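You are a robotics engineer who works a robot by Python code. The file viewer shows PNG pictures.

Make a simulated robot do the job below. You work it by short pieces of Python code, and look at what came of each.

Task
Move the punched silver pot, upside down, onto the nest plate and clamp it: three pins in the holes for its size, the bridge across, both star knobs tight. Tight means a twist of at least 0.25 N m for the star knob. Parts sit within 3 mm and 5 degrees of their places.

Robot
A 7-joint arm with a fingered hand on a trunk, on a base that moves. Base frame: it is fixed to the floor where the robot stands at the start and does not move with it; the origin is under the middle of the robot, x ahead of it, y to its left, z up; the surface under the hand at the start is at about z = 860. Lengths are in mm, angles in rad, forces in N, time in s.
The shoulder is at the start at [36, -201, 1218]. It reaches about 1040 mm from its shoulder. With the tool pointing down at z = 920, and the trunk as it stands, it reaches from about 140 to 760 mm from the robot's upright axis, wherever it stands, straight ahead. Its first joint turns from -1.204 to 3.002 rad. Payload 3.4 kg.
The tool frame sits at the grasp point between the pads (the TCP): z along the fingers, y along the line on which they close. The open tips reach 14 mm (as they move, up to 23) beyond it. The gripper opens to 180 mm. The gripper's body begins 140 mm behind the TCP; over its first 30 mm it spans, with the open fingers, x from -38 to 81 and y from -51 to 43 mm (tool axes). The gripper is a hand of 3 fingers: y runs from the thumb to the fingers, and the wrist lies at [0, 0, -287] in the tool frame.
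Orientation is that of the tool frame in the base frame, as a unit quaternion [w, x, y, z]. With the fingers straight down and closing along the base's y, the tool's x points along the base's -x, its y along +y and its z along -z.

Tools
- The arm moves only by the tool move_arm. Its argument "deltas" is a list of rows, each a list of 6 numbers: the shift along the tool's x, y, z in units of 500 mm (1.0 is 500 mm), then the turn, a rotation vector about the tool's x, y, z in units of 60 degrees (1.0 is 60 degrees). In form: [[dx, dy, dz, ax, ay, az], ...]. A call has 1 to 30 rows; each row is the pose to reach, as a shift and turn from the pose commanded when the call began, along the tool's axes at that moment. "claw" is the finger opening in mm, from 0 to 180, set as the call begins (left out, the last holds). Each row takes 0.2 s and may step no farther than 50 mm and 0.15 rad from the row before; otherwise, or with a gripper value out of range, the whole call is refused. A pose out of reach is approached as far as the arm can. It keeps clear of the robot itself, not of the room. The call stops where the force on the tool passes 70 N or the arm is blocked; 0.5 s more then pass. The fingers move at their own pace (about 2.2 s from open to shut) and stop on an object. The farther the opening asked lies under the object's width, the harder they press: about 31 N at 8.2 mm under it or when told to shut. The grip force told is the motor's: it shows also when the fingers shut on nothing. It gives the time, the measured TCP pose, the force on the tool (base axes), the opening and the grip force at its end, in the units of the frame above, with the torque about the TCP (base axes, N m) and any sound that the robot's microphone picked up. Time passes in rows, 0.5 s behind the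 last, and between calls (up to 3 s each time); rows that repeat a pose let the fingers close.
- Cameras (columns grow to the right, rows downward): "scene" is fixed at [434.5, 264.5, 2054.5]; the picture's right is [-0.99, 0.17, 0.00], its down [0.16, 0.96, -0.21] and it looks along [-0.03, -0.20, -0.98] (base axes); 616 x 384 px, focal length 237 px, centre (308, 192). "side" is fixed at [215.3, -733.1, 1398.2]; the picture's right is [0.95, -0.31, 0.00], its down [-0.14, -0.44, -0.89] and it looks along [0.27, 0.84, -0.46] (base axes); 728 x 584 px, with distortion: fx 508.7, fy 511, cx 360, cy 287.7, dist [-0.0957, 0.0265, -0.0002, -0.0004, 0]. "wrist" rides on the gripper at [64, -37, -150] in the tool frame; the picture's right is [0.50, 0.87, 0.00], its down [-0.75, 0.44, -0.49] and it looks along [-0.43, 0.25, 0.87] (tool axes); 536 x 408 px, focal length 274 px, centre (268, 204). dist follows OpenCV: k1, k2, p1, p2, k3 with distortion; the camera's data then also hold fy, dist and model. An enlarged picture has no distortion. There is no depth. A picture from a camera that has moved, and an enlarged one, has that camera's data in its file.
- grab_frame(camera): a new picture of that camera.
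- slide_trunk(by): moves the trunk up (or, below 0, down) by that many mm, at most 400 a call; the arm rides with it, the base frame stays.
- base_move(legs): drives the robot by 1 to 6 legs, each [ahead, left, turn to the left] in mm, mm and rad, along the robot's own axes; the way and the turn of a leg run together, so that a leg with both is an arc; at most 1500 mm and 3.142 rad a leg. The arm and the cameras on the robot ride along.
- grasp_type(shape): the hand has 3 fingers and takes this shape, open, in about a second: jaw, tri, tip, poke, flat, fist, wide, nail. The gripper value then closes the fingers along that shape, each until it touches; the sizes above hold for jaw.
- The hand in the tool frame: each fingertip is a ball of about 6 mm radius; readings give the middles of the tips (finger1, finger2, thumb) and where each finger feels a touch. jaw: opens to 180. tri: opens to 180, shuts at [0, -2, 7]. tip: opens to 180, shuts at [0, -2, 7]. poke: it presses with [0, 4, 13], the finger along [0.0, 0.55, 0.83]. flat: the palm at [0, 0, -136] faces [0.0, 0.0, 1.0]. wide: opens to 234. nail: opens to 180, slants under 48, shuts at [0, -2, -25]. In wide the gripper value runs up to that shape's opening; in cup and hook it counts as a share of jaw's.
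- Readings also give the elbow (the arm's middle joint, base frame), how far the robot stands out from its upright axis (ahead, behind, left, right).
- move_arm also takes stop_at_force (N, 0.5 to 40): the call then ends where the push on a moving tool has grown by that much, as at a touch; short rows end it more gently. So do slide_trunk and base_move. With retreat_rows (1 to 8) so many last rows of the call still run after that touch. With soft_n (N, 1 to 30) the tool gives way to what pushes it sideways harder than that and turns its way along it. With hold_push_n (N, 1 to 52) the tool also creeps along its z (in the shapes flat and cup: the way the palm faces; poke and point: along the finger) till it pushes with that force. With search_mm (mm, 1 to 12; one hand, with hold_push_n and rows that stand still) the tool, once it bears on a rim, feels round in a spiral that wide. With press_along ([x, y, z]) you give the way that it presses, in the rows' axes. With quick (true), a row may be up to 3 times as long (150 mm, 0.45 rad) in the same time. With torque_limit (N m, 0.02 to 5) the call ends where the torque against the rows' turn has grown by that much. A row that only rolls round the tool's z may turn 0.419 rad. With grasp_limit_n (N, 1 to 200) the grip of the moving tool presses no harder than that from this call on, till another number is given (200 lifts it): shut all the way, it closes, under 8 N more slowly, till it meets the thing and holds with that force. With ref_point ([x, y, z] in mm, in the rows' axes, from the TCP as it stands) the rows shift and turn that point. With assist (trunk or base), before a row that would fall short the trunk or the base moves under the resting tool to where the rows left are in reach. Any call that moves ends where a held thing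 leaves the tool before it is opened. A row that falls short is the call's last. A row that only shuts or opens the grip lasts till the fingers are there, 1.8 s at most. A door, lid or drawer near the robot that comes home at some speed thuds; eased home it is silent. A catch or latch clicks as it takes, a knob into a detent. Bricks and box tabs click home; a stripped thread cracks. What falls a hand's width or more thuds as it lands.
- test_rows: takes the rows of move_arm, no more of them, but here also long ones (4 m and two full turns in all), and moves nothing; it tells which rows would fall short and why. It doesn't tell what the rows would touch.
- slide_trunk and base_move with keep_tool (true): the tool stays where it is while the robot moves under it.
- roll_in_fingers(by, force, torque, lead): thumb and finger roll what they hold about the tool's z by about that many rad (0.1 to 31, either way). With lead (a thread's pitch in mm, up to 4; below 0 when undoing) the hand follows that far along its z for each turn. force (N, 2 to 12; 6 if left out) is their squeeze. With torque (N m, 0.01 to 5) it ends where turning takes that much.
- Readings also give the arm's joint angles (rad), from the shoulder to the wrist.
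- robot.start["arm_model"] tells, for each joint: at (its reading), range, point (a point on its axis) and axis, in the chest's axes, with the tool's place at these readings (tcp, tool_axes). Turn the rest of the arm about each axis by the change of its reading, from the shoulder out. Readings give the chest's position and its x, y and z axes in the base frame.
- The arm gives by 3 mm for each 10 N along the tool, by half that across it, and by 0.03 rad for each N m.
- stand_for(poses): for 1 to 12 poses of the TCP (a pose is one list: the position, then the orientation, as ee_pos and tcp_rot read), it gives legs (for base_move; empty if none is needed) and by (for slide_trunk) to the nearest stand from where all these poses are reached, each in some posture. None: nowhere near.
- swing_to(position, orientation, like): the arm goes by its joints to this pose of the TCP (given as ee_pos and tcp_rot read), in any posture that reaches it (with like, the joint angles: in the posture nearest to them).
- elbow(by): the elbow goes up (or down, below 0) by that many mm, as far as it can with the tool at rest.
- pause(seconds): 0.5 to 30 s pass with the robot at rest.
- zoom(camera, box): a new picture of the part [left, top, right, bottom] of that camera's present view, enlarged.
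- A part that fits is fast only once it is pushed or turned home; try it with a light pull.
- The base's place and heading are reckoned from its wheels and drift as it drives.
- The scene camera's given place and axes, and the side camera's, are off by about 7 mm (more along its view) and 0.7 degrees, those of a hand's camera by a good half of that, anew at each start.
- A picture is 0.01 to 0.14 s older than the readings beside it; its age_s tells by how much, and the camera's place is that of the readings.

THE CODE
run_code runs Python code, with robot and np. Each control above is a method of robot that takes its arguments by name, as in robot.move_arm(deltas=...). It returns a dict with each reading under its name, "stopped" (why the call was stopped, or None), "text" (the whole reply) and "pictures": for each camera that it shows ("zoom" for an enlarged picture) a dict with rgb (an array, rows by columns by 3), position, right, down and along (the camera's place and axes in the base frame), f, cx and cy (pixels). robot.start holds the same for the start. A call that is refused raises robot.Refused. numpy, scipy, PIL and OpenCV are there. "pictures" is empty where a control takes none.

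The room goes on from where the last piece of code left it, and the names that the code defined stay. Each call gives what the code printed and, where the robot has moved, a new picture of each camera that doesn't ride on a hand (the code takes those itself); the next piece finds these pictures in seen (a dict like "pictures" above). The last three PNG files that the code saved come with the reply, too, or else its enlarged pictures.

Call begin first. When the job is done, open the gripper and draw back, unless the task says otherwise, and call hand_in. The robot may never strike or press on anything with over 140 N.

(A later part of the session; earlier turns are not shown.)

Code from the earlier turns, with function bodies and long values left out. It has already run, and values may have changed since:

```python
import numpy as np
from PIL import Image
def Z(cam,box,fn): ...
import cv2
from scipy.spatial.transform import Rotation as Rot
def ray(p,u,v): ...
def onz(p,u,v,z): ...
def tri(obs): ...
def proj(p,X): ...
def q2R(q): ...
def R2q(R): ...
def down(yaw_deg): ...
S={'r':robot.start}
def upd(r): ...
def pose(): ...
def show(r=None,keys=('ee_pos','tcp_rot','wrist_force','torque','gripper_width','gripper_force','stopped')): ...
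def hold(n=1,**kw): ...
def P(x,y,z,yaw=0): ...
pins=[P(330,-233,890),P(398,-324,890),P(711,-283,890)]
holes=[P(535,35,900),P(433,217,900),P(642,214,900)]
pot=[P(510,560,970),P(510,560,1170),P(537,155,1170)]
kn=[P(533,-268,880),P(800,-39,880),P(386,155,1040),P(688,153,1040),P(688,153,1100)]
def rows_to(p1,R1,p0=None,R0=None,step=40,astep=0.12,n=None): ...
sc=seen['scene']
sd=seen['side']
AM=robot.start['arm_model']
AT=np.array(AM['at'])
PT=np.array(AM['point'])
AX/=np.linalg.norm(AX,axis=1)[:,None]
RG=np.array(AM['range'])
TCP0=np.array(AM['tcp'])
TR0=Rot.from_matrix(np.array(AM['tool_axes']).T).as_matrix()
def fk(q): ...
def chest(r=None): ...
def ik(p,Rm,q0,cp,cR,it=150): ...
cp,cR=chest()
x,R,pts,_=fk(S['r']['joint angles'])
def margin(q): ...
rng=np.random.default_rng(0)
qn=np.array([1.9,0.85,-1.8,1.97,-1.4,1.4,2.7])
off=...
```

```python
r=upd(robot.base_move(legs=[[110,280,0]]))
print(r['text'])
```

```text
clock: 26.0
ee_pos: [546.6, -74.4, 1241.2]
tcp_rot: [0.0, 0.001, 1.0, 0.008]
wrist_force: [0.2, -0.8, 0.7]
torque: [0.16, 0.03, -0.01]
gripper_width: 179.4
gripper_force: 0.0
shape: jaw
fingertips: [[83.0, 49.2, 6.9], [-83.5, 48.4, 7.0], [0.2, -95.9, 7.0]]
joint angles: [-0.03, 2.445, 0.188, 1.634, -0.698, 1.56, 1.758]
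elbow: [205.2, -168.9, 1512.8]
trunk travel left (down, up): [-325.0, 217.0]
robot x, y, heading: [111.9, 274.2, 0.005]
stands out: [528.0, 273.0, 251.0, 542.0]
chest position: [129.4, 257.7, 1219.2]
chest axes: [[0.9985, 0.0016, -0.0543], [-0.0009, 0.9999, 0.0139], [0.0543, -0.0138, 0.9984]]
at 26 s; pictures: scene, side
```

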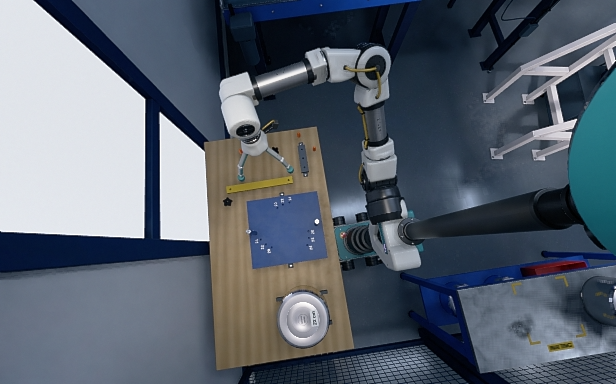

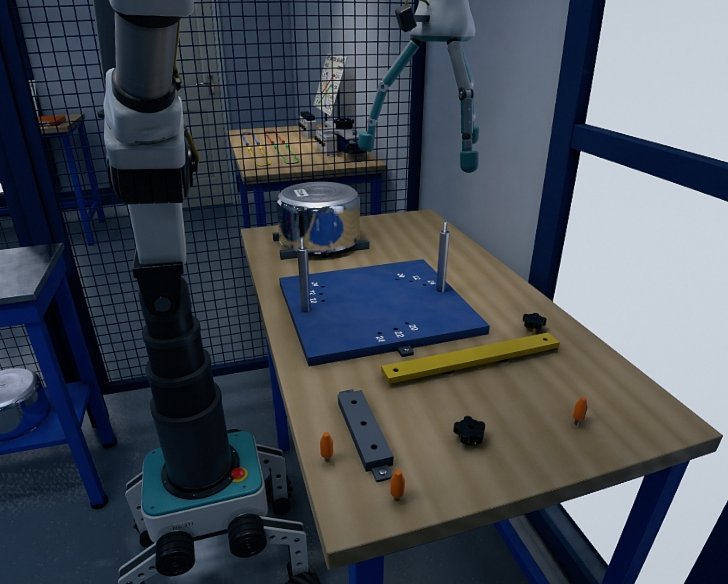

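```python
cp,cR=chest()
qq,err,el=ik([560,-70,1200],down(60).as_matrix(),qn-np.array([0,0,0,0,0,0,1]),cp,cR)
print(qq,err,el)
try:
    r=upd(robot.swing_to(position=[560,-70,1200],orientation=R2q(down(60)),like=[float(x) for x in qq]))
    print(r['text'])
except robot.Refused as e: print('refused',e)
```

```text
[ 2.35  1.11 -1.82  1.63 -1.23  1.96  1.07] 2.705257915599984e-13 [ 301.7  -268.84 1340.94]
clock: 32.4
ee_pos: [559.1, -69.7, 1200.5]
tcp_rot: [-0.001, -0.499, 0.866, -0.001]
wrist_force: [-0.1, -0.8, 0.1]
torque: [-0.01, 0.03, 0.0]
gripper_width: 179.4
gripper_force: 0.1
shape: jaw
fingertips: [[83.0, 49.2, 6.9], [-83.5, 48.4, 7.0], [0.2, -95.9, 7.0]]
joint angles: [2.293, 1.124, -1.733, 1.63, -1.251, 1.995, 1.075]
elbow: [305.1, -259.9, 1333.7]
trunk travel left (down, up): [-325.0, 217.0]
robot x, y, heading: [111.9, 274.6, 0.003]
stands out: [541.0, 270.0, 252.0, 614.0]
chest position: [130.6, 268.6, 1220.2]
chest axes: [[0.9985, 0.0012, -0.0539], [-0.0009, 1.0, 0.0054], [0.0539, -0.0054, 0.9985]]
at 32 s; pictures: scene, side
```

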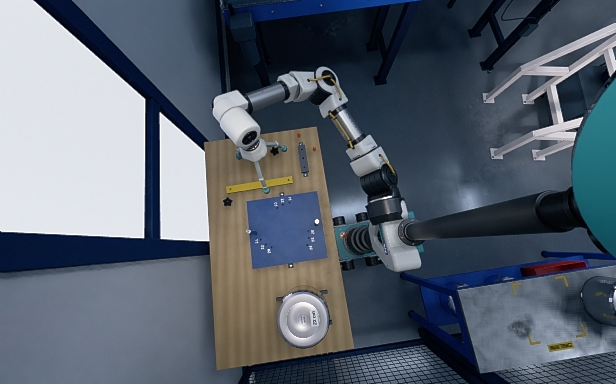

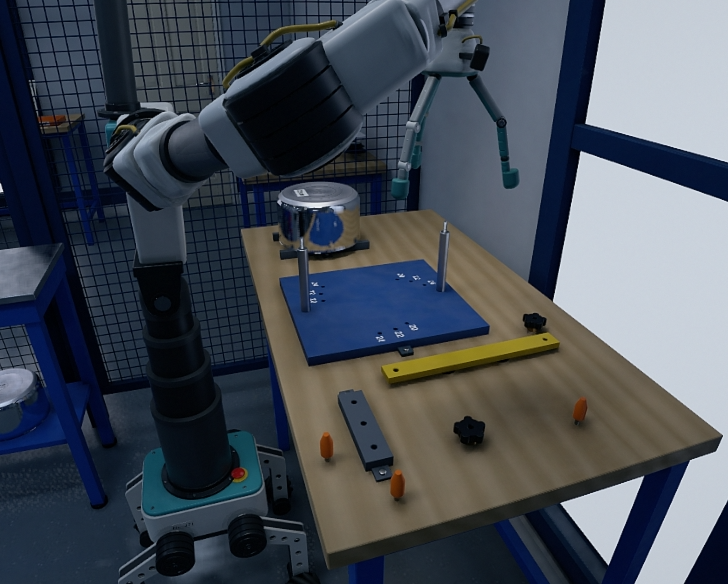

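```python
def go(p,R=None,step=40,astep=0.12,fix=1,tol=0.5,**kw):
    if R is None: R=pose()[1]
    rows=rows_to(p,R,step=step,astep=astep)
    while len(rows)>30:
        r=upd(robot.move_arm(deltas=rows[:30],**kw))
        if r['stopped']: print('STOP',r['stopped']); return r
        rows=rows_to(p,R,step=step,astep=astep)
    r=upd(robot.move_arm(deltas=rows,**kw))
    if r['stopped']: print('STOP',r['stopped']); return r
    for k in range(fix):
        p0,R0=pose()
        if np.linalg.norm(p0-p)<tol and (R0.inv()*R).magnitude()<0.004: break
        if np.linalg.norm(p0-p)>10: print('SHORT',p0,p); break
        kw2={k:v for k,v in kw.items() if k!='claw'}
        r=upd(robot.move_arm(deltas=rows_to(p,R,n=1),**kw2))
    return r
V=[]
def snap(fn=None):
    upd(robot.pause(seconds=0.5))
    p=robot.grab_frame(camera='wrist')['pictures']['wrist']; p=dict(p)
    p['tcp']=pose(); V.append(p)
    if fn: Image.fromarray(p['rgb']).save(fn)
    return p
def tile(ims,fn,cols=2):
    h=max(i.shape[0] for i in ims);w=max(i.shape[1] for i in ims)
    rows=-(-len(ims)//cols);o=np.zeros((rows*h,cols*w,3),np.uint8)
    for k,i in enumerate(ims): o[k//cols*h:k//cols*h+i.shape[0],k%cols*w:k%cols*w+i.shape[1]]=i
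    Image.fromarray(o).save(fn)
for p,y in (([540,20,1100],60),([540,120,1100],60),([560,120,1100],120),([520,100,1100],0)):
    r=go(np.array(p,float),down(y)); snap(); print(S['r']['ee_pos'],S['r']['tcp_rot'],S['r']['joint angles'],S['r']['elbow'])
tile([v['rgb'] for v in V],'a.png')
```

```text
[539.7, 20.3, 1101.0] [0.0, -0.501, 0.866, 0.002] [2.178, 1.093, -1.791, 1.909, -1.244, 1.747, 1.344] [323.8, -250.1, 1318.9]
[538.2, 117.4, 1100.3] [-0.001, -0.5, 0.866, 0.001] [2.169, 0.862, -1.792, 1.923, -1.178, 1.642, 1.559] [386.0, -197.5, 1352.3]
[560.9, 118.5, 1100.3] [0.002, 0.865, -0.503, 0.002] [2.063, 0.841, -1.677, 1.855, -1.239, 1.709, 0.503] [401.8, -194.6, 1331.7]
[519.8, 98.6, 1098.6] [-0.001, -0.001, 1.0, -0.001] [2.258, 0.92, -1.897, 1.986, -1.155, 1.606, 2.58] [362.3, -214.0, 1367.8]
at 48 s; pictures: scene, side, a.png
```

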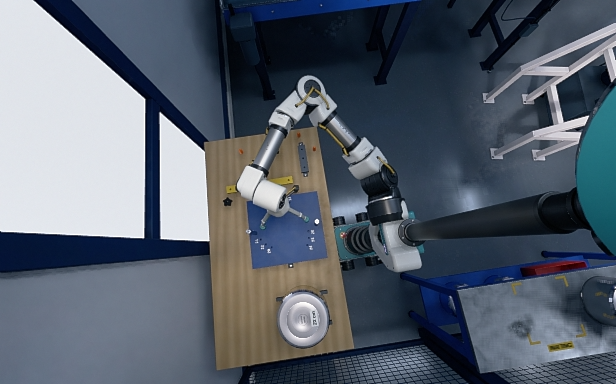

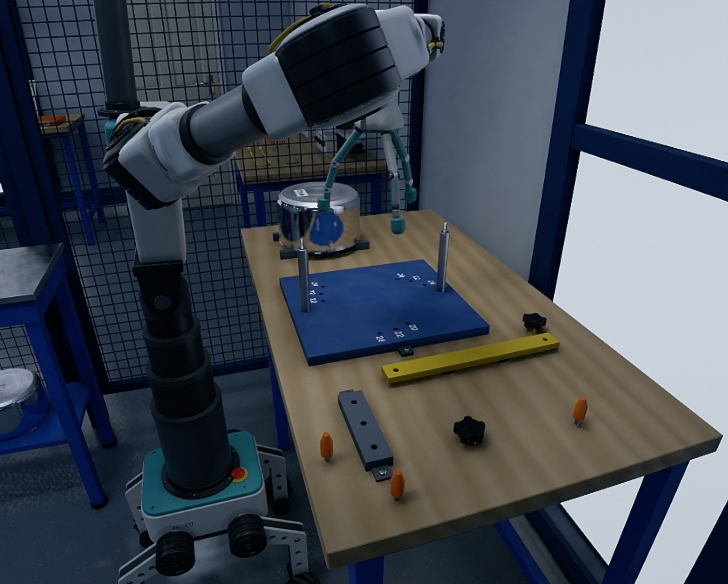

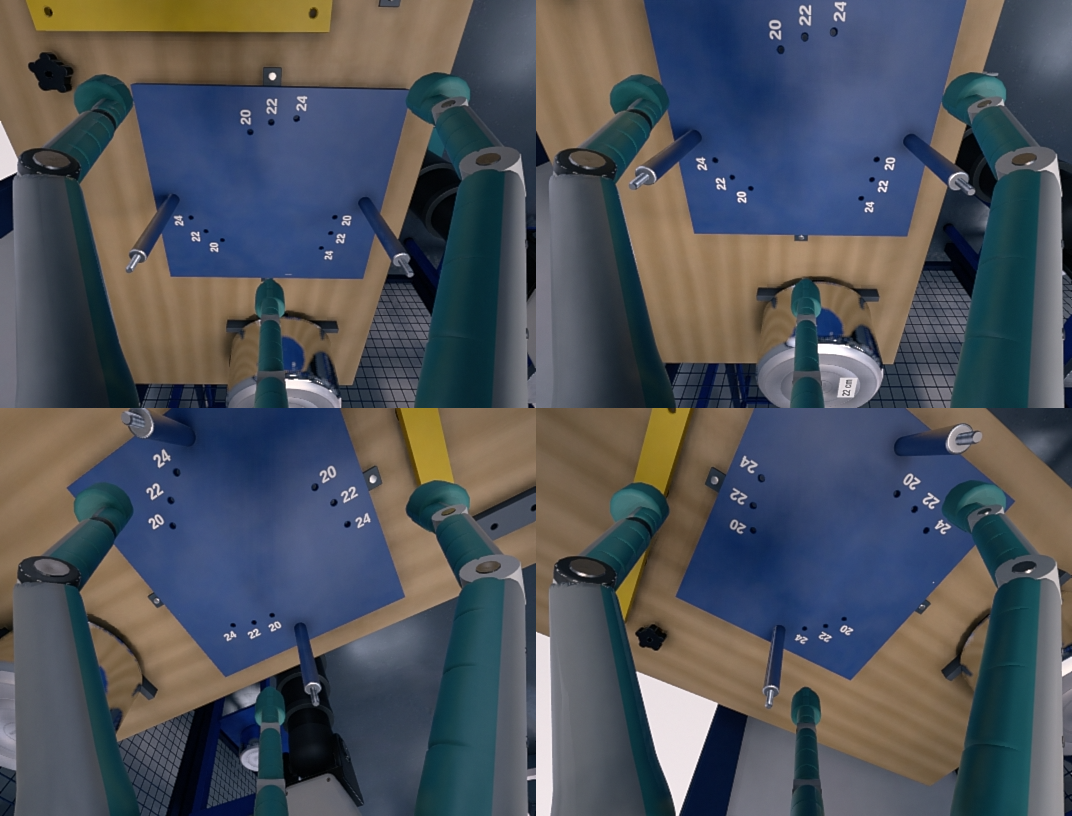

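```python
ob={'A20':[(250,132),(780-536,49),(315,487-408),(753-536,530-408)],
'A22':[(271,122),(805-536,37),(334,503-408),(753-536,505-408)],
'A24':[(296,119),(834-536,32),(347,524-408),(761-536,478-408)],
'B20':[(334,217),(877-536,159),(272,615-408),(896-536,493-408)],
'B22':[(331,233),(872-536,179),(254,622-408),(914-536,509-408)],
'B24':[(321,248),(861-536,198),(233,625-408),(926-536,530-408)],
'C20':[(222,240),(751-536,188),(172,526-408),(843-536,618-408)],
'C22':[(206,231),(732-536,177),(171,500-408),(825-536,626-408)],
'C24':[(191,217),(715-536,160),(177,472-408),(804-536,628-408)]}
H={}
for k,o in ob.items():
    X,e=tri([(V[i],*o[i]) for i in range(4)]); H[k]=X; print(k,X,e)
def wz(X,half=30):
    p=V[-1]; u,v=proj(p,X)
    u=np.clip(u,half*1.314,536-half*1.314); v=np.clip(v,half,408-half)
    z=dict(robot.zoom(camera='wrist',box=[float(u-half*1.314),float(v-half),float(u+half*1.314),float(v+half)])['pictures']['zoom']); z['tcp']=pose()
    return z
zs=[wz(H[k],38) for k in ('A22','B22','C22')]
tile([z['rgb'] for z in zs],'a.png')
print({k:v for k,v in zs[0].items() if k!='rgb'})
for i in range(3):
    r=robot.pause(seconds=1.0); print(r['ee_pos'],r['tcp_rot'],r['chest position'])
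```

```text
A20 [565.07  44.12 868.93] [1.04, 0.62, 0.37, 1.25]
A22 [535.38  30.88 869.1 ] [0.97, 0.6, 0.38, 1.17]
A24 [501.44  26.31 869.58] [1.29, 0.3, 0.63, 1.37]
B20 [430.5  183.71 870.6 ] [1.78, 0.3, 0.61, 1.6]
B22 [433.24 216.03 870.28] [0.71, 0.61, 0.23, 0.7]
B24 [446.31 248.65 870.1 ] [1.08, 0.7, 0.62, 1.19]
C20 [619.21 231.31 868.85] [1.18, 0.43, 1.74, 2.33]
C22 [645.36 211.9  870.32] [0.26, 0.06, 0.46, 0.66]
C24 [667.1  184.91 868.75] [0.28, 0.46, 0.36, 1.05]
{'position': array([ 454.8,   62. , 1250.5]), 'right': array([-0.5 ,  0.87, -0.  ]), 'down': array([0.75, 0.44, 0.49]), 'along': array([ 0.42,  0.24, -0.87]), 'f': 1467.6, 'cx': 540.3, 'cy': 773.3, 'age_s': 0.068, 'tcp': (array([ 519.8,   98.6, 1098.6]), Rotation.from_matrix(array([[-1., -0., -0.],
                            [-0.,  1., -0.],
                            [ 0., -0., -1.]])))}
[519.7, 98.6, 1098.6] [-0.001, -0.001, 1.0, -0.001] [129.5, 268.9, 1220.6]
[519.7, 98.6, 1098.6] [-0.001, -0.001, 1.0, -0.001] [129.4, 268.9, 1220.6]
[519.7, 98.6, 1098.6] [-0.001, -0.001, 1.0, -0.001] [129.4, 268.9, 1220.6]
at 51 s; pictures: scene, side, a.png
```

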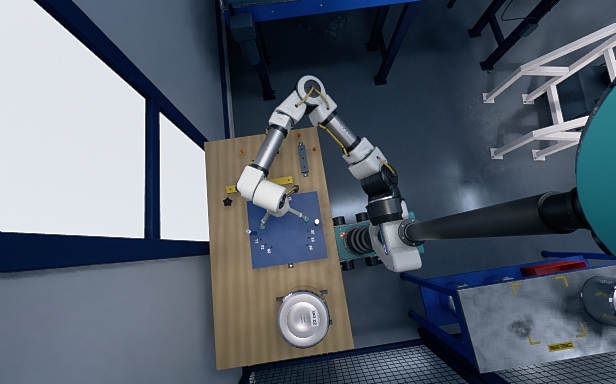

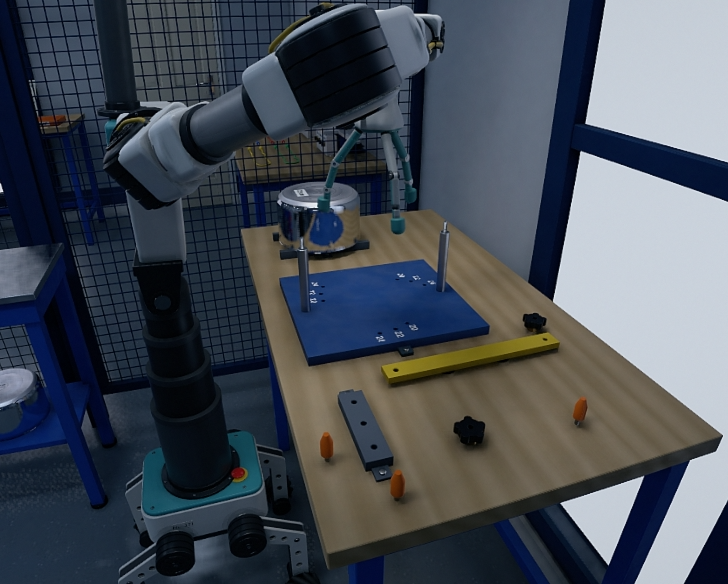

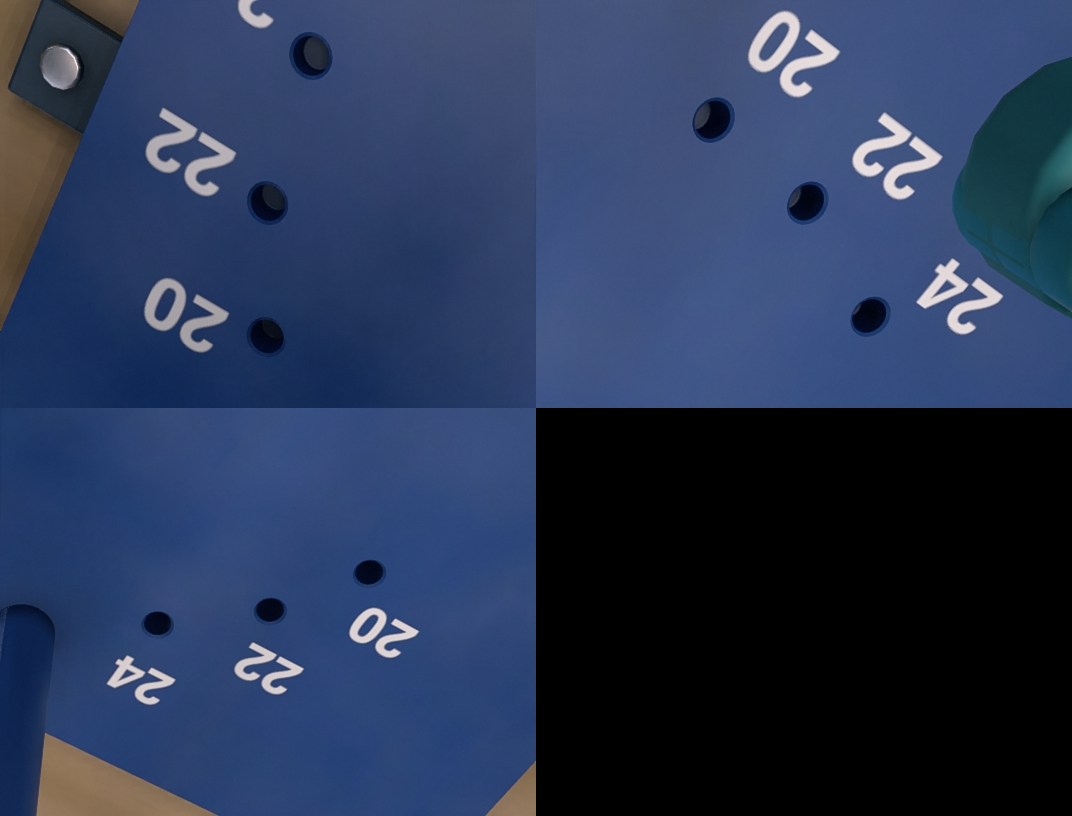

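```python
def settle(t=0.5): return upd(robot.pause(seconds=t))
def go(p,R=None,step=40,astep=0.12,fix=1,tol=0.5,verbose=False,**kw):
    p=np.array(p,float)
    if R is None: R=pose()[1]
    rows=rows_to(p,R,step=step,astep=astep)
    while len(rows)>30:
        r=upd(robot.move_arm(deltas=rows[:30],**kw))
        if r['stopped']: print('STOP',r['stopped']); return r
        rows=rows_to(p,R,step=step,astep=astep)
    r=upd(robot.move_arm(deltas=rows,**kw))
    if r['stopped']: print('STOP',r['stopped']); return r
    for k in range(fix):
        if verbose: print(' end',pose()[0]-p)
        settle(0.7)
        p0,R0=pose()
        if verbose: print(' settled',p0-p,(R0*R.inv()).as_rotvec()*1000)
        if np.linalg.norm(p0-p)<tol and (R0.inv()*R).magnitude()<0.004: break
        if np.linalg.norm(p0-p)>10: print('SHORT',p0,p); break
        kw2={k:v for k,v in kw.items() if k!='claw'}
        r=upd(robot.move_arm(deltas=rows_to(p,R,n=1),**kw2))
    return S['r']
def find_hole(z,X,rad=4.0,win=3.0):
    u,v=proj(z,X); dist=(np.array(X)-z['position'])@z['along']; rp=z['f']*rad/dist
    g=z['rgb'].astype(float)
    R_=int(rp*win)
    if u-R_<0 or v-R_<0 or u+R_>=g.shape[1] or v+R_>=g.shape[0]: return None
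    u0,v0=int(u)-R_,int(v)-R_
    w=g[v0:v0+2*R_+1,u0:u0+2*R_+1]
    b=cv2.GaussianBlur(w[:,:,2],(0,0),0.8)
    bg=np.median(b); 
    blue=(w[:,:,2]-w[:,:,0]>25)&(w[:,:,2]-w[:,:,1]>15)
    if blue.mean()<0.7: return None
    m=(b<bg*0.62).astype(np.uint8)
    cs,_=cv2.findContours(m,cv2.RETR_EXTERNAL,cv2.CHAIN_APPROX_NONE)
    if not cs: return None
    c=max(cs,key=cv2.contourArea); hull=cv2.convexHull(c)
    A=cv2.contourArea(hull)
    if A<0.35*np.pi*rp*rp or A>2*np.pi*rp*rp: return None
    M=cv2.moments(hull)
    return u0+M['m10']/M['m00']+0.5,v0+M['m01']/M['m00']+0.5,np.sqrt(A/np.pi)/rp*rad
OBS=[]
def collect():
    p=snap(); out=[]
    for g in 'ABC':
        u,v=proj(p,H[g+'22'])
        if not(10<u<526 and 10<v<398): continue
        z=wz(H[g+'22'],45)
        for s in ('20','22','24'):
            f=find_hole(z,H[g+s])
            if f:
                zz={k:v for k,v in z.items() if k!='rgb'}
                OBS.append((g+s,zz,f[0],f[1],len(V)-1)); out.append((g+s,round(f[2],1)))
    print(out)
collect()
for p,y in (([540,100,1100],60),([560,130,1100],120),([545,160,1100],180),([540,30,1180],90),([540,-10,1000],60),([540,80,960],60)):
    go(p,down(y),verbose=True,fix=2); collect(); print(S['r']['ee_pos'],S['r']['joint angles'])
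tile([v['rgb'] for v in V[-4:]],'a.png')
```

```text
[('A20', np.float64(4.2)), ('A22', np.float64(4.3)), ('A24', np.float64(4.4)), ('B20', np.float64(4.3)), ('B22', np.float64(4.3)), ('B24', np.float64(4.2)), ('C20', np.float64(3.9)), ('C22', np.float64(3.9)), ('C24', np.float64(3.8))]
 end [0.5 1.7 0.1]
 settled [0.5 1.5 0.2] [-6.46  3.2   0.03]
 end [-0.2 -0.3  0.8]
 settled [-0.1 -0.3  0.7] [ 2.   -3.46 -2.71]
[('A20', np.float64(4.4)), ('A22', np.float64(4.5)), ('A24', np.float64(4.5)), ('B20', np.float64(4.1)), ('B22', np.float64(4.0)), ('B24', np.float64(3.9)), ('C20', np.float64(3.9)), ('C22', np.float64(4.0)), ('C24', np.float64(4.0))]
[540.3, 99.6, 1100.5] [2.159, 0.915, -1.782, 1.929, -1.199, 1.662, 1.522]
 end [ 0.1 -0.4 -1.2]
 settled [ 0.  -0.3 -1.7] [3.   5.2  7.17]
 end [-0.1  0.4  1.1]
 settled [-0.1  0.2  1. ] [-5.46 -1.46 -4.49]
[('A20', np.float64(4.4)), ('A22', np.float64(4.4)), ('A24', np.float64(4.4)), ('B20', np.float64(4.0)), ('B22', np.float64(4.0)), ('B24', np.float64(3.9)), ('C20', np.float64(4.3)), ('C22', np.float64(4.4)), ('C24', np.float64(4.5))]
[560.2, 130.4, 1100.8] [2.07, 0.822, -1.689, 1.854, -1.225, 1.686, 0.504]
 end [-0.5 -0.7  0.4]
 settled [-0.6 -0.5  0.4] [ 0.  2. -2.]
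 end [ 0.4 -0.4  0.3]
 settled [ 0.5 -0.2  0. ] [ 0.  2. -2.]
[('A20', np.float64(4.2)), ('A22', np.float64(4.1)), ('A24', np.float64(4.1)), ('B20', np.float64(4.2)), ('B22', np.float64(4.2)), ('B24', np.float64(4.3)), ('C20', np.float64(4.7)), ('C22', np.float64(4.7))]
[545.2, 161.9, 1098.8] [1.974, 0.757, -1.567, 1.883, -1.257, 1.726, -0.426]
 end [-2.  -2.1 -1. ]
 settled [-2.5 -2.  -0.6] [-4.24  1.41 -5.66]
 end [ 0.9 -0.4  0.9]
 settled [ 0.9 -0.4  1. ] [0.   2.83 2.83]
[('A20', np.float64(4.3)), ('A22', np.float64(4.3)), ('A24', np.float64(4.2)), ('B20', np.float64(4.0)), ('B22', np.float64(3.8)), ('B24', np.float64(3.8)), ('C20', np.float64(4.0)), ('C22', np.float64(4.0)), ('C24', np.float64(4.2))]
[540.5, 31.1, 1180.7] [2.239, 1.009, -1.695, 1.798, -1.162, 1.881, 0.829]
 end [ 1.8 -0.3  1.1]
 settled [ 1.9 -0.3  0.9] [ 0.    0.   -1.71]
 end [0.6 0.2 1.1]
 settled [0.7 0.2 0.8] [ 2.46  3.73 -2.71]
[('A20', np.float64(4.0)), ('A22', np.float64(4.1)), ('A24', np.float64(4.1)), ('B20', np.float64(3.6)), ('B22', np.float64(3.5)), ('B24', np.float64(3.4)), ('C20', np.float64(3.4)), ('C22', np.float64(3.4)), ('C24', np.float64(3.5))]
[537.7, -9.4, 999.4] [2.037, 1.208, -1.857, 1.995, -1.407, 1.6, 1.295]
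 end [1.3 1.  1. ]
 settled [1.5 1.1 1.2] [ 0.27 -4.47 -1.71]
 end [-0.2  1.4  0.5]
 settled [-0.2  1.3  0.5] [ 4.2   4.73 -4.44]
[('A20', np.float64(4.3)), ('A22', np.float64(4.4)), ('A24', np.float64(4.4)), ('B20', np.float64(3.8)), ('B22', np.float64(3.7)), ('B24', np.float64(3.6)), ('C20', np.float64(3.6)), ('C22', np.float64(3.6)), ('C24', np.float64(3.8))]
[538.6, 78.0, 957.1] [1.901, 0.991, -1.862, 2.026, -1.463, 1.463, 1.525]
at 84 s; pictures: scene, side, a.png
```

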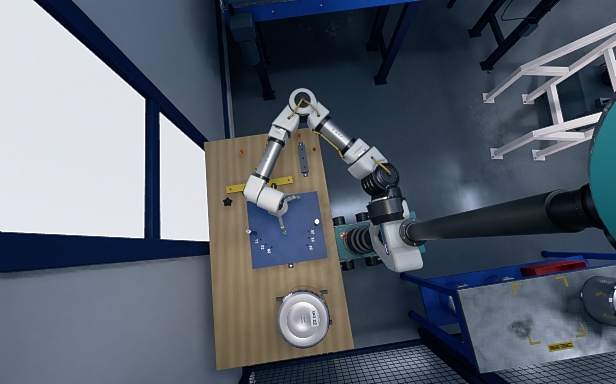

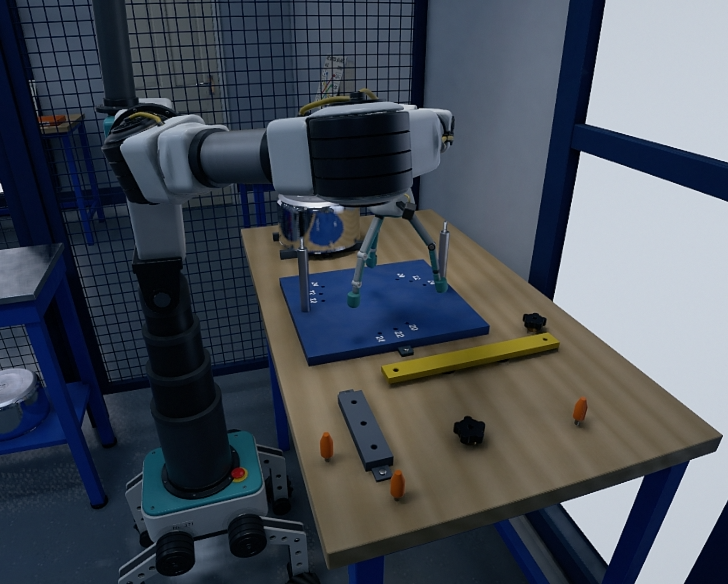

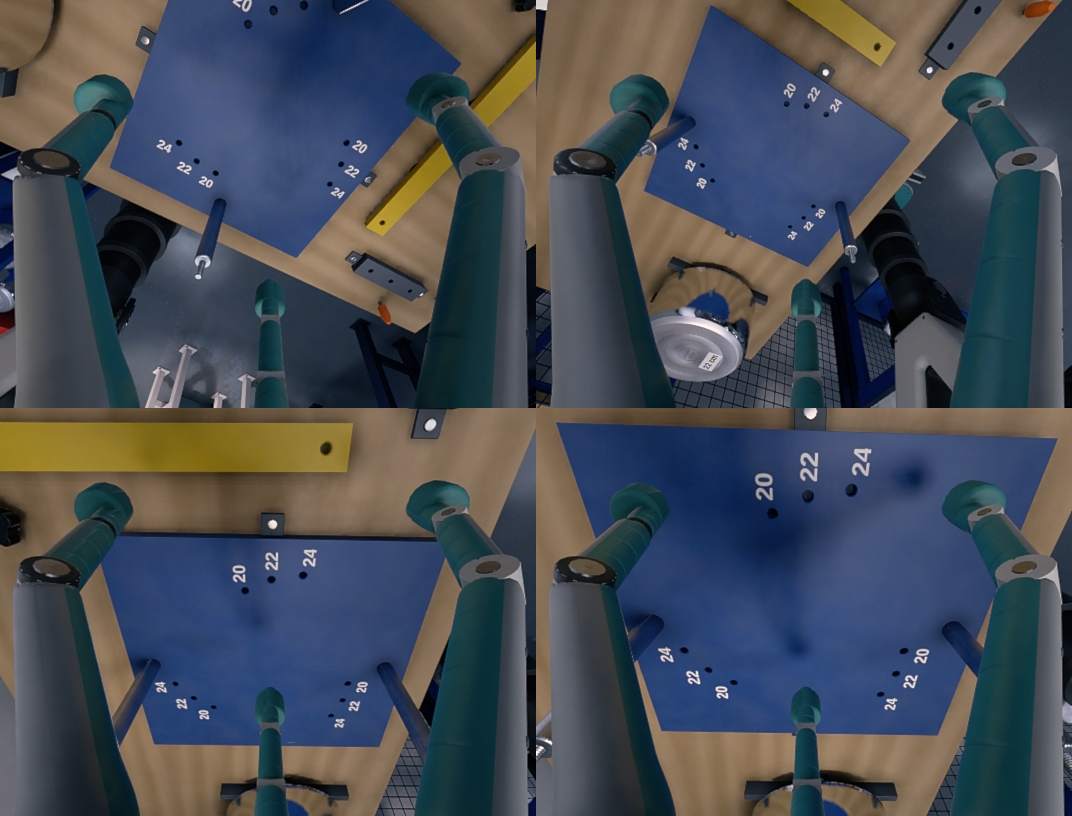

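```python
from scipy.optimize import least_squares
names=list(H)
def camR(p):
    M=np.array([p['right'],p['down'],p['along']],float).T
    U,_,Vt=np.linalg.svd(M); return U@Vt
def corr(p,c):
    R=camR(p); q=dict(p)
    q['position']=np.array(p['position'])+R@c[:3]
    R2=R@Rot.from_rotvec(c[3:6]).as_matrix()
    q['right'],q['down'],q['along']=R2.T
    return q
def res(x):
    c=x[:6]; out=[]
    for n,z,u,v,vi in OBS:
        i=names.index(n); X=np.r_[x[7+2*i:9+2*i],x[6]]
        q=corr(z,c); d=(X-q['position'])@q['along']
        out+=list((proj(q,X)-[u,v])*d/z['f'])
    return np.r_[out,c[:3]/4*0.5,c[3:]/0.007*0.5]
x0=np.r_[np.zeros(6),870,np.concatenate([H[n][:2] for n in names])]
sol=least_squares(res,x0,x_scale=np.r_[1,1,1,.003,.003,.003,np.ones(19)])
x=sol.x; print(x[:3],np.degrees(x[3:6]),x[6]); 
rr=res(x)[:-6].reshape(-1,2); print('rms',rr.std())
for vi in sorted(set(o[4] for o in OBS)):
    m=[k for k,o in enumerate(OBS) if o[4]==vi]; print(vi,rr[m].mean(0),rr[m].std(0))
for i,n in enumerate(names): print(n,x[7+2*i:9+2*i])
for v in V[4:]:
    p0,R0=v['tcp']; print(R0.inv().apply(v['position']-p0), np.round(R0.inv().apply(v['along']),4)*1000)
cov=np.linalg.inv(sol.jac.T@sol.jac); print(np.sqrt(np.diag(cov))[:9])
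```

```text
[ 0.19  6.43 -4.16] [ 0.32 -0.21  0.41] 882.3168159649255
rms 0.5745316066365078
4 [-0.01  0.86] [0.35 0.12]
5 [ 0.66 -0.94] [0.09 0.07]
6 [0.12 0.74] [0.13 0.18]
7 [-0.37 -0.28] [0.25 0.15]
8 [-0.5  -0.39] [0.1  0.11]
9 [ 0.65 -0.15] [0.15 0.12]
10 [-0.58  0.13] [0.27 0.32]
A20 [564.08  45.07]
A22 [535.14  32.2 ]
A24 [501.27  27.69]
B20 [432.78 183.82]
B22 [436.05 215.24]
B24 [449.02 246.81]
C20 [618.61 228.27]
C22 [644.3  209.72]
C24 [665.21 182.89]
[  65.38  -36.77 -151.7 ] [-426.2  244.6  871. ]
[  65.85  -36.55 -150.86] [-427.6  246.3  869.8]
[  64.81  -35.65 -150.11] [-423.6  248.   871.3]
[  63.11  -34.72 -151.57] [-424.   246.4  871.6]
[  65.12  -35.55 -148.92] [-427.5  244.4  870.3]
[  65.    -37.53 -150.72] [-427.7  245.7  869.8]
[  64.68  -36.62 -151.24] [-424.4  247.8  870.9]
[0.83 3.89 6.85 0.   0.   0.   7.87 0.46 0.44]
at 84 s; pictures: none, as the robot has not moved
```

```python
Tp=np.mean([v['tcp'][1].inv().apply(v['position']-v['tcp'][0]) for v in V],0)
TR=Rot.concatenate([v['tcp'][1].inv()*Rot.from_matrix(camR(v)) for v in V]).mean()
print(Tp,TR.as_matrix().T)
def mixcam(z,w):
    p0,R0=z['tcp']; q=dict(z)
    pa=p0+R0.apply(Tp); Ra=R0*TR; Rb=Rot.from_matrix(camR(z))
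    q['position']=w*pa+(1-w)*np.array(z['position'])
    Rm=Rb*Rot.from_rotvec((Rb.inv()*Ra).as_rotvec()*w)
    q['right'],q['down'],q['along']=Rm.as_matrix().T
    return q
O0=list(OBS); fits={}
for w in (0,0.5,1):
    OBS=[(n,mixcam(z,w),u,v,vi) for n,z,u,v,vi in O0]
    s=least_squares(res,x0,x_scale=np.r_[1,1,1,.003,.003,.003,np.ones(19)]); fits[w]=s.x
    print(w,res(s.x)[:-6].std(),s.x[:3],np.degrees(s.x[3:6]),s.x[6],[s.x[7+2*i:9+2*i] for i in (1,4,7)], TR.apply(s.x[:3]))
OBS=O0
```

```text
[  64.74  -36.31 -150.63] [[ 0.5   0.87  0.  ]
 [-0.75  0.44 -0.49]
 [-0.43  0.25  0.87]]
0 0.5745332265711909 [ 0.19  6.43 -4.16] [ 0.32 -0.21  0.41] 882.3157800710701 [array([535.14,  32.2 ]), array([436.05, 215.24]), array([644.3 , 209.72])] [-2.98  1.94 -6.78]
0.5 0.433852702676642 [ 0.81  5.32 -2.56] [ 0.29 -0.38  0.74] 879.3873820656245 [array([534.66,  32.51]), array([436.51, 216.71]), array([645.29, 209.77])] [-2.52  2.39 -4.85]
1 0.3675782370746277 [ 1.43  4.57 -1.62] [ 0.27 -0.55  1.07] 877.1986677541552 [array([534.16,  32.81]), array([436.96, 218.17]), array([646.26, 209.81])] [-2.04  2.83 -3.65]
at 84 s; pictures: none, as the robot has not moved
```

```python
def tilt(yaw,ax,deg): return Rot.from_rotvec(np.radians(deg)*np.array(ax,float))*down(yaw)
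go([540,80,1110],down(60),fix=0)
for p,R in (([540,110,1100],tilt(60,[1,0,0],-25)),([540,130,1100],tilt(60,[1,0,0],15)),([590,120,1110],tilt(60,[0,1,0],22)),([500,120,1110],tilt(60,[0,1,0],-22)),([560,140,1110],tilt(150,[0,1,0],-20)),([540,110,1110],tilt(10,[0,1,0],20))):
    t=robot.test_rows(deltas=rows_to(p,R,n=6))
    if 'every row' not in t['text']: print('skip',t['text'][:150]); continue
    go(p,R,fix=0); settle(0.7); collect()
def fit(w=0.85):
    global OBS
    O0=list(OBS)
    OBS=[(n,mixcam(z,w),u,v,vi) for n,z,u,v,vi in O0]
    s=least_squares(res,x0,x_scale=np.r_[1,1,1,.003,.003,.003,np.ones(19)])
    rr=res(s.x)[:-6].reshape(-1,2)
    print(w,rr.std(),s.x[:3],np.degrees(s.x[3:6]),s.x[6],[s.x[7+2*i:9+2*i] for i in (1,4,7)], TR.apply(s.x[:3]))
    OBS=O0
    return s
Tp=np.mean([v['tcp'][1].inv().apply(v['position']-v['tcp'][0]) for v in V],0)
TR=Rot.concatenate([v['tcp'][1].inv()*Rot.from_matrix(camR(v)) for v in V]).mean()
for w in (0,0.5,0.75,1): s=fit(w)
```

```text
[('A20', np.float64(4.3)), ('A22', np.float64(4.2)), ('A24', np.float64(4.2)), ('B20', np.float64(4.3)), ('B22', np.float64(4.2)), ('B24', np.float64(4.2)), ('C20', np.float64(4.2)), ('C22', np.float64(4.2)), ('C24', np.float64(4.2))]
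[('B20', np.float64(4.2)), ('B22', np.float64(4.0)), ('B24', np.float64(3.9)), ('C20', np.float64(3.9)), ('C22', np.float64(4.0)), ('C24', np.float64(4.1))]
[('A20', np.float64(4.5)), ('A22', np.float64(4.6)), ('A24', np.float64(4.5)), ('B20', np.float64(4.0)), ('B22', np.float64(3.9)), ('B24', np.float64(3.8)), ('C20', np.float64(4.1)), ('C22', np.float64(4.2)), ('C24', np.float64(4.3))]
[('A20', np.float64(4.4)), ('A22', np.float64(4.5)), ('A24', np.float64(4.6)), ('B20', np.float64(4.3)), ('B22', np.float64(4.2)), ('B24', np.float64(4.0)), ('C20', np.float64(3.8)), ('C22', np.float64(3.8)), ('C24', np.float64(3.8))]
[('A20', np.float64(4.3)), ('A22', np.float64(4.3)), ('A24', np.float64(4.3)), ('B20', np.float64(4.3)), ('B22', np.float64(4.2)), ('B24', np.float64(4.2)), ('C20', np.float64(4.3)), ('C22', np.float64(4.3)), ('C24', np.float64(4.4))]
[('A20', np.float64(4.4)), ('A22', np.float64(4.4)), ('A24', np.float64(4.4)), ('B20', np.float64(4.2)), ('B22', np.float64(4.1)), ('B24', np.float64(4.1)), ('C20', np.float64(4.0)), ('C22', np.float64(4.0)), ('C24', np.float64(4.1))]
0 0.7153312656553038 [-0.21  4.78 -1.93] [ 0.29 -0.11  0.4 ] 878.706546761307 [array([535.35,  32.21]), array([435.8 , 215.74]), array([644.67, 210.24])] [-2.89  1.42 -4.03]
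0.5 0.44463118078601693 [ 0.27  5.24 -3.34] [ 0.26 -0.23  0.58] 879.2380627945744 [array([535.13,  32.33]), array([435.97, 216.74]), array([645.39, 210.49])] [-2.4   1.7  -5.48]
0.75 0.44316652909219334 [ 0.52  5.47 -4.04] [ 0.25 -0.29  0.67] 879.5122218367665 [array([535.02,  32.39]), array([436.06, 217.23]), array([645.75, 210.61])] [-2.15  1.84 -6.21]
1 0.5466426660545799 [ 0.77  5.71 -4.74] [ 0.23 -0.35  0.76] 879.7919615637131 [array([534.92,  32.46]), array([436.15, 217.72]), array([646.1 , 210.73])] [-1.9   1.99 -6.94]
at 109 s; pictures: scene, side, 189_zoom.png, 190_zoom.png, 191_zoom.png
```

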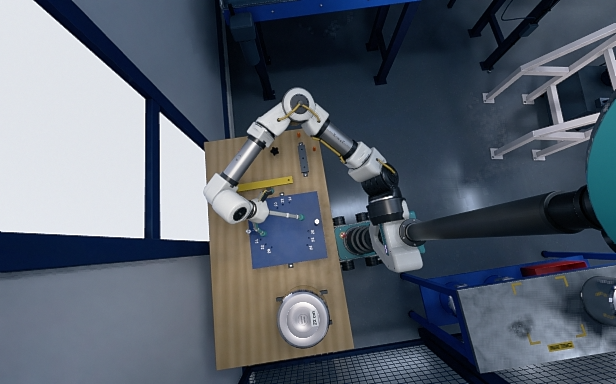

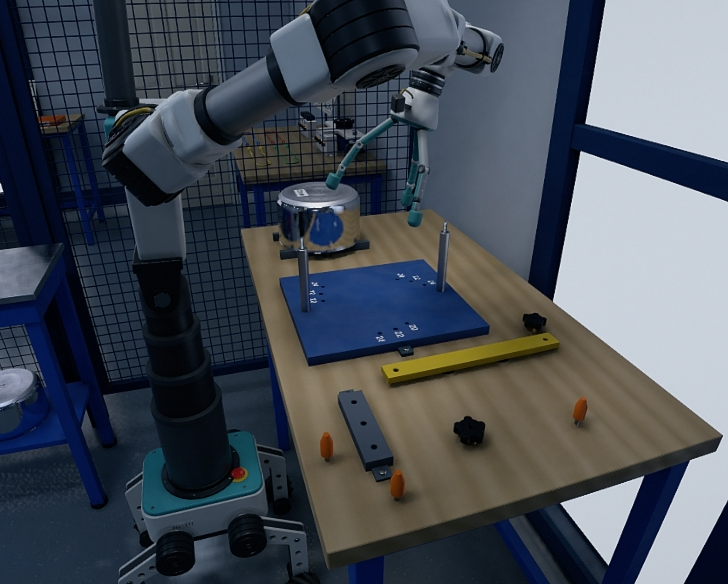

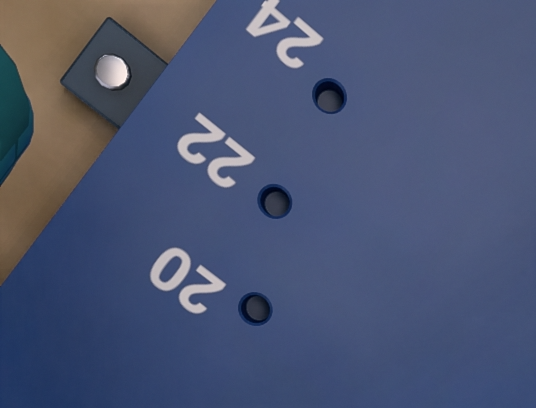

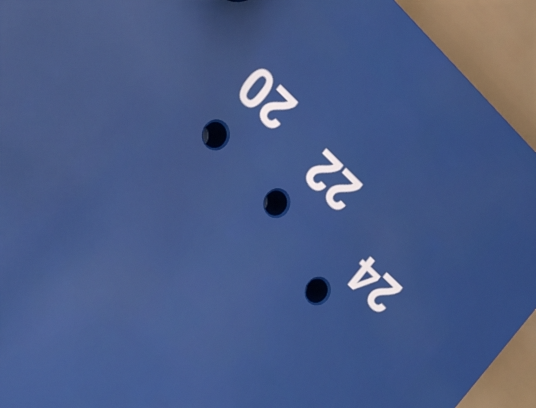

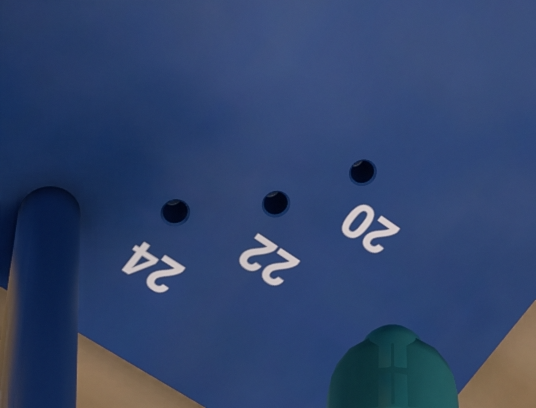

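```python
s=fit(0.6); CAL=s.x[:6]; ZP=s.x[6]
for i,n in enumerate(names): H[n]=np.r_[s.x[7+2*i:9+2*i],ZP]
print({k:v for k,v in H.items()}); CEN=np.mean([H[g+'22'] for g in 'ABC'],0); print(CEN)
def cam(z): return corr(mixcam(z,0.6),CAL)
def wz(X,half=30):
    p=cam(V[-1]); u,v=proj(p,X)
    u=np.clip(u,half*1.314,536-half*1.314); v=np.clip(v,half,408-half)
    z=dict(robot.zoom(camera='wrist',box=[float(u-half*1.314),float(v-half),float(u+half*1.314),float(v+half)])['pictures']['zoom']); z['tcp']=pose()
    return cam(z)
go([540,60,1120],down(60),fix=0)
go([540,-200,1100],down(60),fix=0)
PIN={1:np.array([330,-235,860.]),2:np.array([398,-326,860.]),3:np.array([713,-286,860.])}
PV={1:[],2:[],3:[]}
go([680,-290,1000],down(0),fix=0); settle(); snap('a.png'); print(S['r']['joint angles'],S['r']['elbow'])
PV[3].append(wz(PIN[3]+[0,0,22],34))
go([650,-290,960],down(-30),fix=0); settle(); snap(); 
PV[3].append(wz(PIN[3]+[0,0,22],34))
go([710,-340,960],down(60),fix=0); settle(); snap(); 
PV[3].append(wz(PIN[3]+[0,0,22],34))
tile([z['rgb'] for z in PV[3]],'b.png')
```

```text
0.6 0.42979789898060944 [ 0.37  5.33 -3.62] [ 0.26 -0.26  0.61] 879.3470538726134 [array([535.09,  32.36]), array([436.  , 216.93]), array([645.53, 210.54])] [-2.3   1.75 -5.77]
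{'A20': array([564.26,  45.23, 879.35]), 'A22': array([535.09,  32.36, 879.35]), 'A24': array([500.98,  27.89, 879.35]), 'B20': array([432.59, 185.31, 879.35]), 'B22': array([436.  , 216.93, 879.35]), 'B24': array([449.17, 248.64, 879.35]), 'C20': array([619.76, 229.31, 879.35]), 'C22': array([645.53, 210.54, 879.35]), 'C24': array([666.46, 183.34, 879.35])}
[538.88 153.28 879.35]
[2.053, 1.133, -2.107, 1.03, -1.351, 1.548, 1.419] [322.0, -263.7, 1294.5]
at 125 s; pictures: scene, side, a.png, b.png
```

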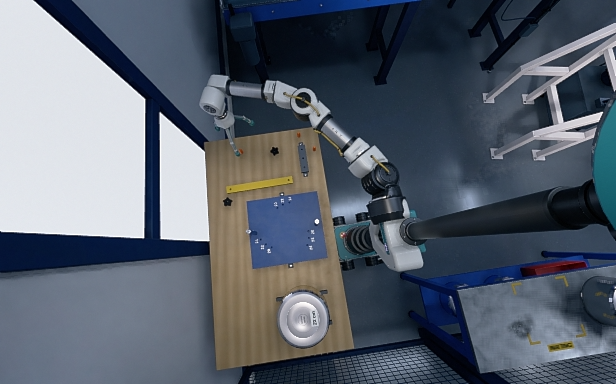

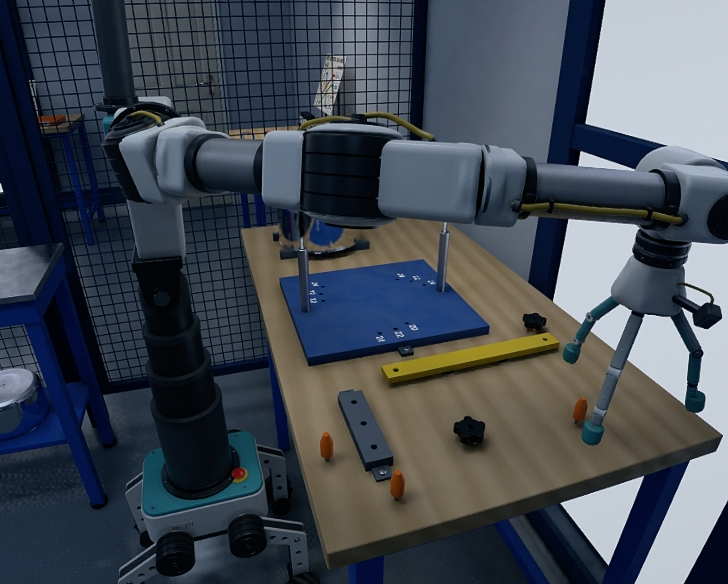

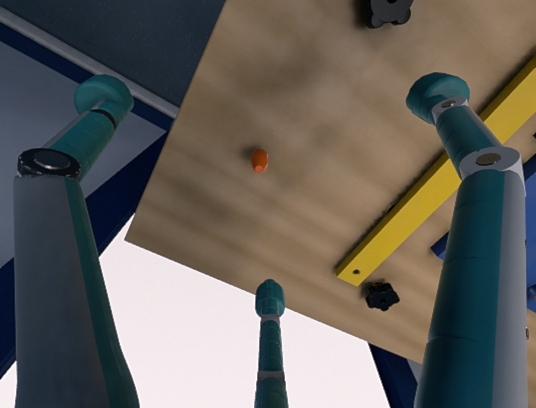

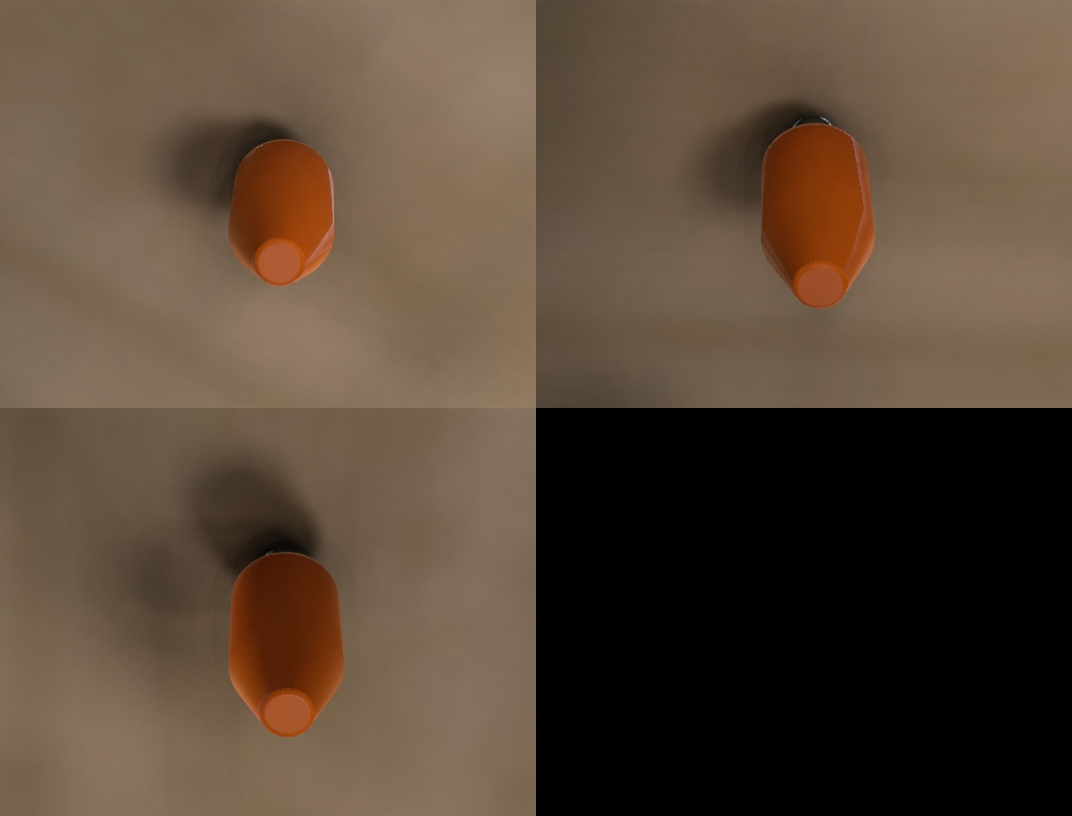

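```python
def orange(z):
    g=z['rgb'].astype(float); R,G,B=g[...,0],g[...,1],g[...,2]
    hsv=cv2.cvtColor(z['rgb'],cv2.COLOR_RGB2HSV)
    m=((R>1.65*G)&(R>2.0*B)&(R>45)).astype(np.uint8)
    m=cv2.morphologyEx(m,cv2.MORPH_OPEN,np.ones((3,3),np.uint8))
    n,l,st,c=cv2.connectedComponentsWithStats(m)
    k=1+np.argmax(st[1:,4]); ys,xs=np.nonzero(l==k)
    return np.c_[xs,ys]+0.5
TH=np.linspace(0,2*np.pi,48,endpoint=False); DIRS=np.c_[np.cos(TH),np.sin(TH)]
def projN(p,X):
    d=X-p['position']; zz=d@p['along']
    return np.c_[p['cx']+p['f']*(d@p['right'])/zz,p['cy']+p['f']*(d@p['down'])/zz]
TT=np.linspace(0,2*np.pi,90,endpoint=False)
def ring(c,r,z): return np.c_[c[0]+r*np.cos(TT),c[1]+r*np.sin(TT),np.full(len(TT),z)]
def pinpts(c,g):
    rb,z0,z1,z2,rt=g
    return np.vstack([ring(c,rb,z0),ring(c,rb,z1),ring(c,rt,z2)])
def supp(P): return (P@DIRS.T).max(0)
def fitpin(zs,c0,g=None):
    sp=[supp(orange(z))+0.5 for z in zs]
    def f(x):
        gg=x[2:] if g is None else g
        return np.concatenate([(supp(projN(z,pinpts(x[:2],gg)))-s_)*((np.r_[x[:2],885]-z['position'])@z['along'])/z['f'] for z,s_ in zip(zs,sp)])
    s=least_squares(f,np.r_[c0[:2],[8,872,898,912,3.5] if g is None else []])
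    return s.x,s.fun.std()
print(fitpin(PV[3],PIN[3]))
a=Z('side',[305,420,365,470],'a.png'); b=Z('side',[370,460,430,510],'b.png')
print(fitpin([a],PIN[1],None))
print(a['f'],(np.array([330,-235,885])-a['position'])@a['along'])
```

```text
(array([ 710.6 , -284.14,    8.77,  874.95,  897.67,  909.03,    5.04]), np.float64(0.3236213150749028))
(array([ 155.2 , -994.09,   -4.19, 1673.91, 1660.29, 1652.95,   -1.83]), np.float64(3.8023688239107537e-14))
5759.7 688.5636800000001
at 125 s; pictures: a.png, b.png
```

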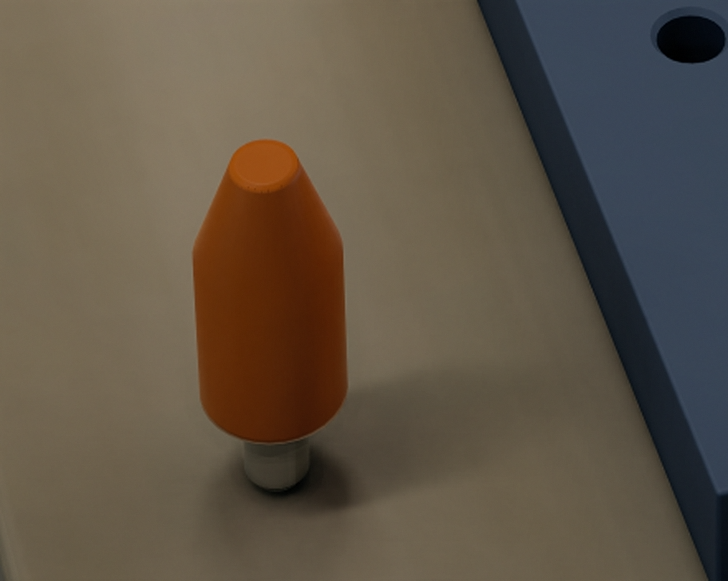

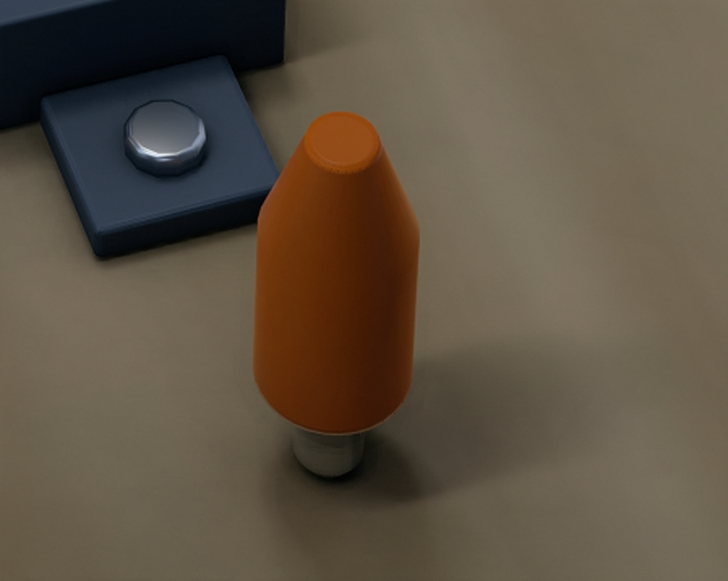

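```python
G=[8.9,874.5,897.5,910,4.3]
print(fitpin(PV[3],PIN[3],G))
upd(robot.grasp_type(shape='tri'))
go([710.6,-284.1,960],down(60),fix=0,claw=50)
hold(6)
go([710.6,-284.1,935],down(60),fix=1); snap('a.png')
z=wz(np.array([710.6,-284.1,900]),50); Image.fromarray(z['rgb']).save('b.png')
print(fitpin([z],PIN[3],G),fitpin(PV[3]+[z],PIN[3],G)); show(); print(S['r']['fingertips'])
```

```text
(array([ 710.76, -284.01]), np.float64(0.3612440288660258))
(array([ 710.06, -283.83]), np.float64(0.14718342631491876)) (array([ 710.57, -283.97]), np.float64(0.3924988165428722))
{'ee_pos': [710.4, -285.0, 934.6], 'tcp_rot': [-0.003, -0.502, 0.865, 0.0], 'wrist_force': [-0.4, -1.1, 0.0], 'torque': [0.01, 0.02, 0.01], 'gripper_width': 50.6, 'gripper_force': 0.0, 'stopped': None}
[[27.7, 16.2, 6.8], [-27.5, 16.1, 6.9], [0.0, -31.1, 7.6]]
at 131 s; pictures: scene, side, a.png, b.png
```

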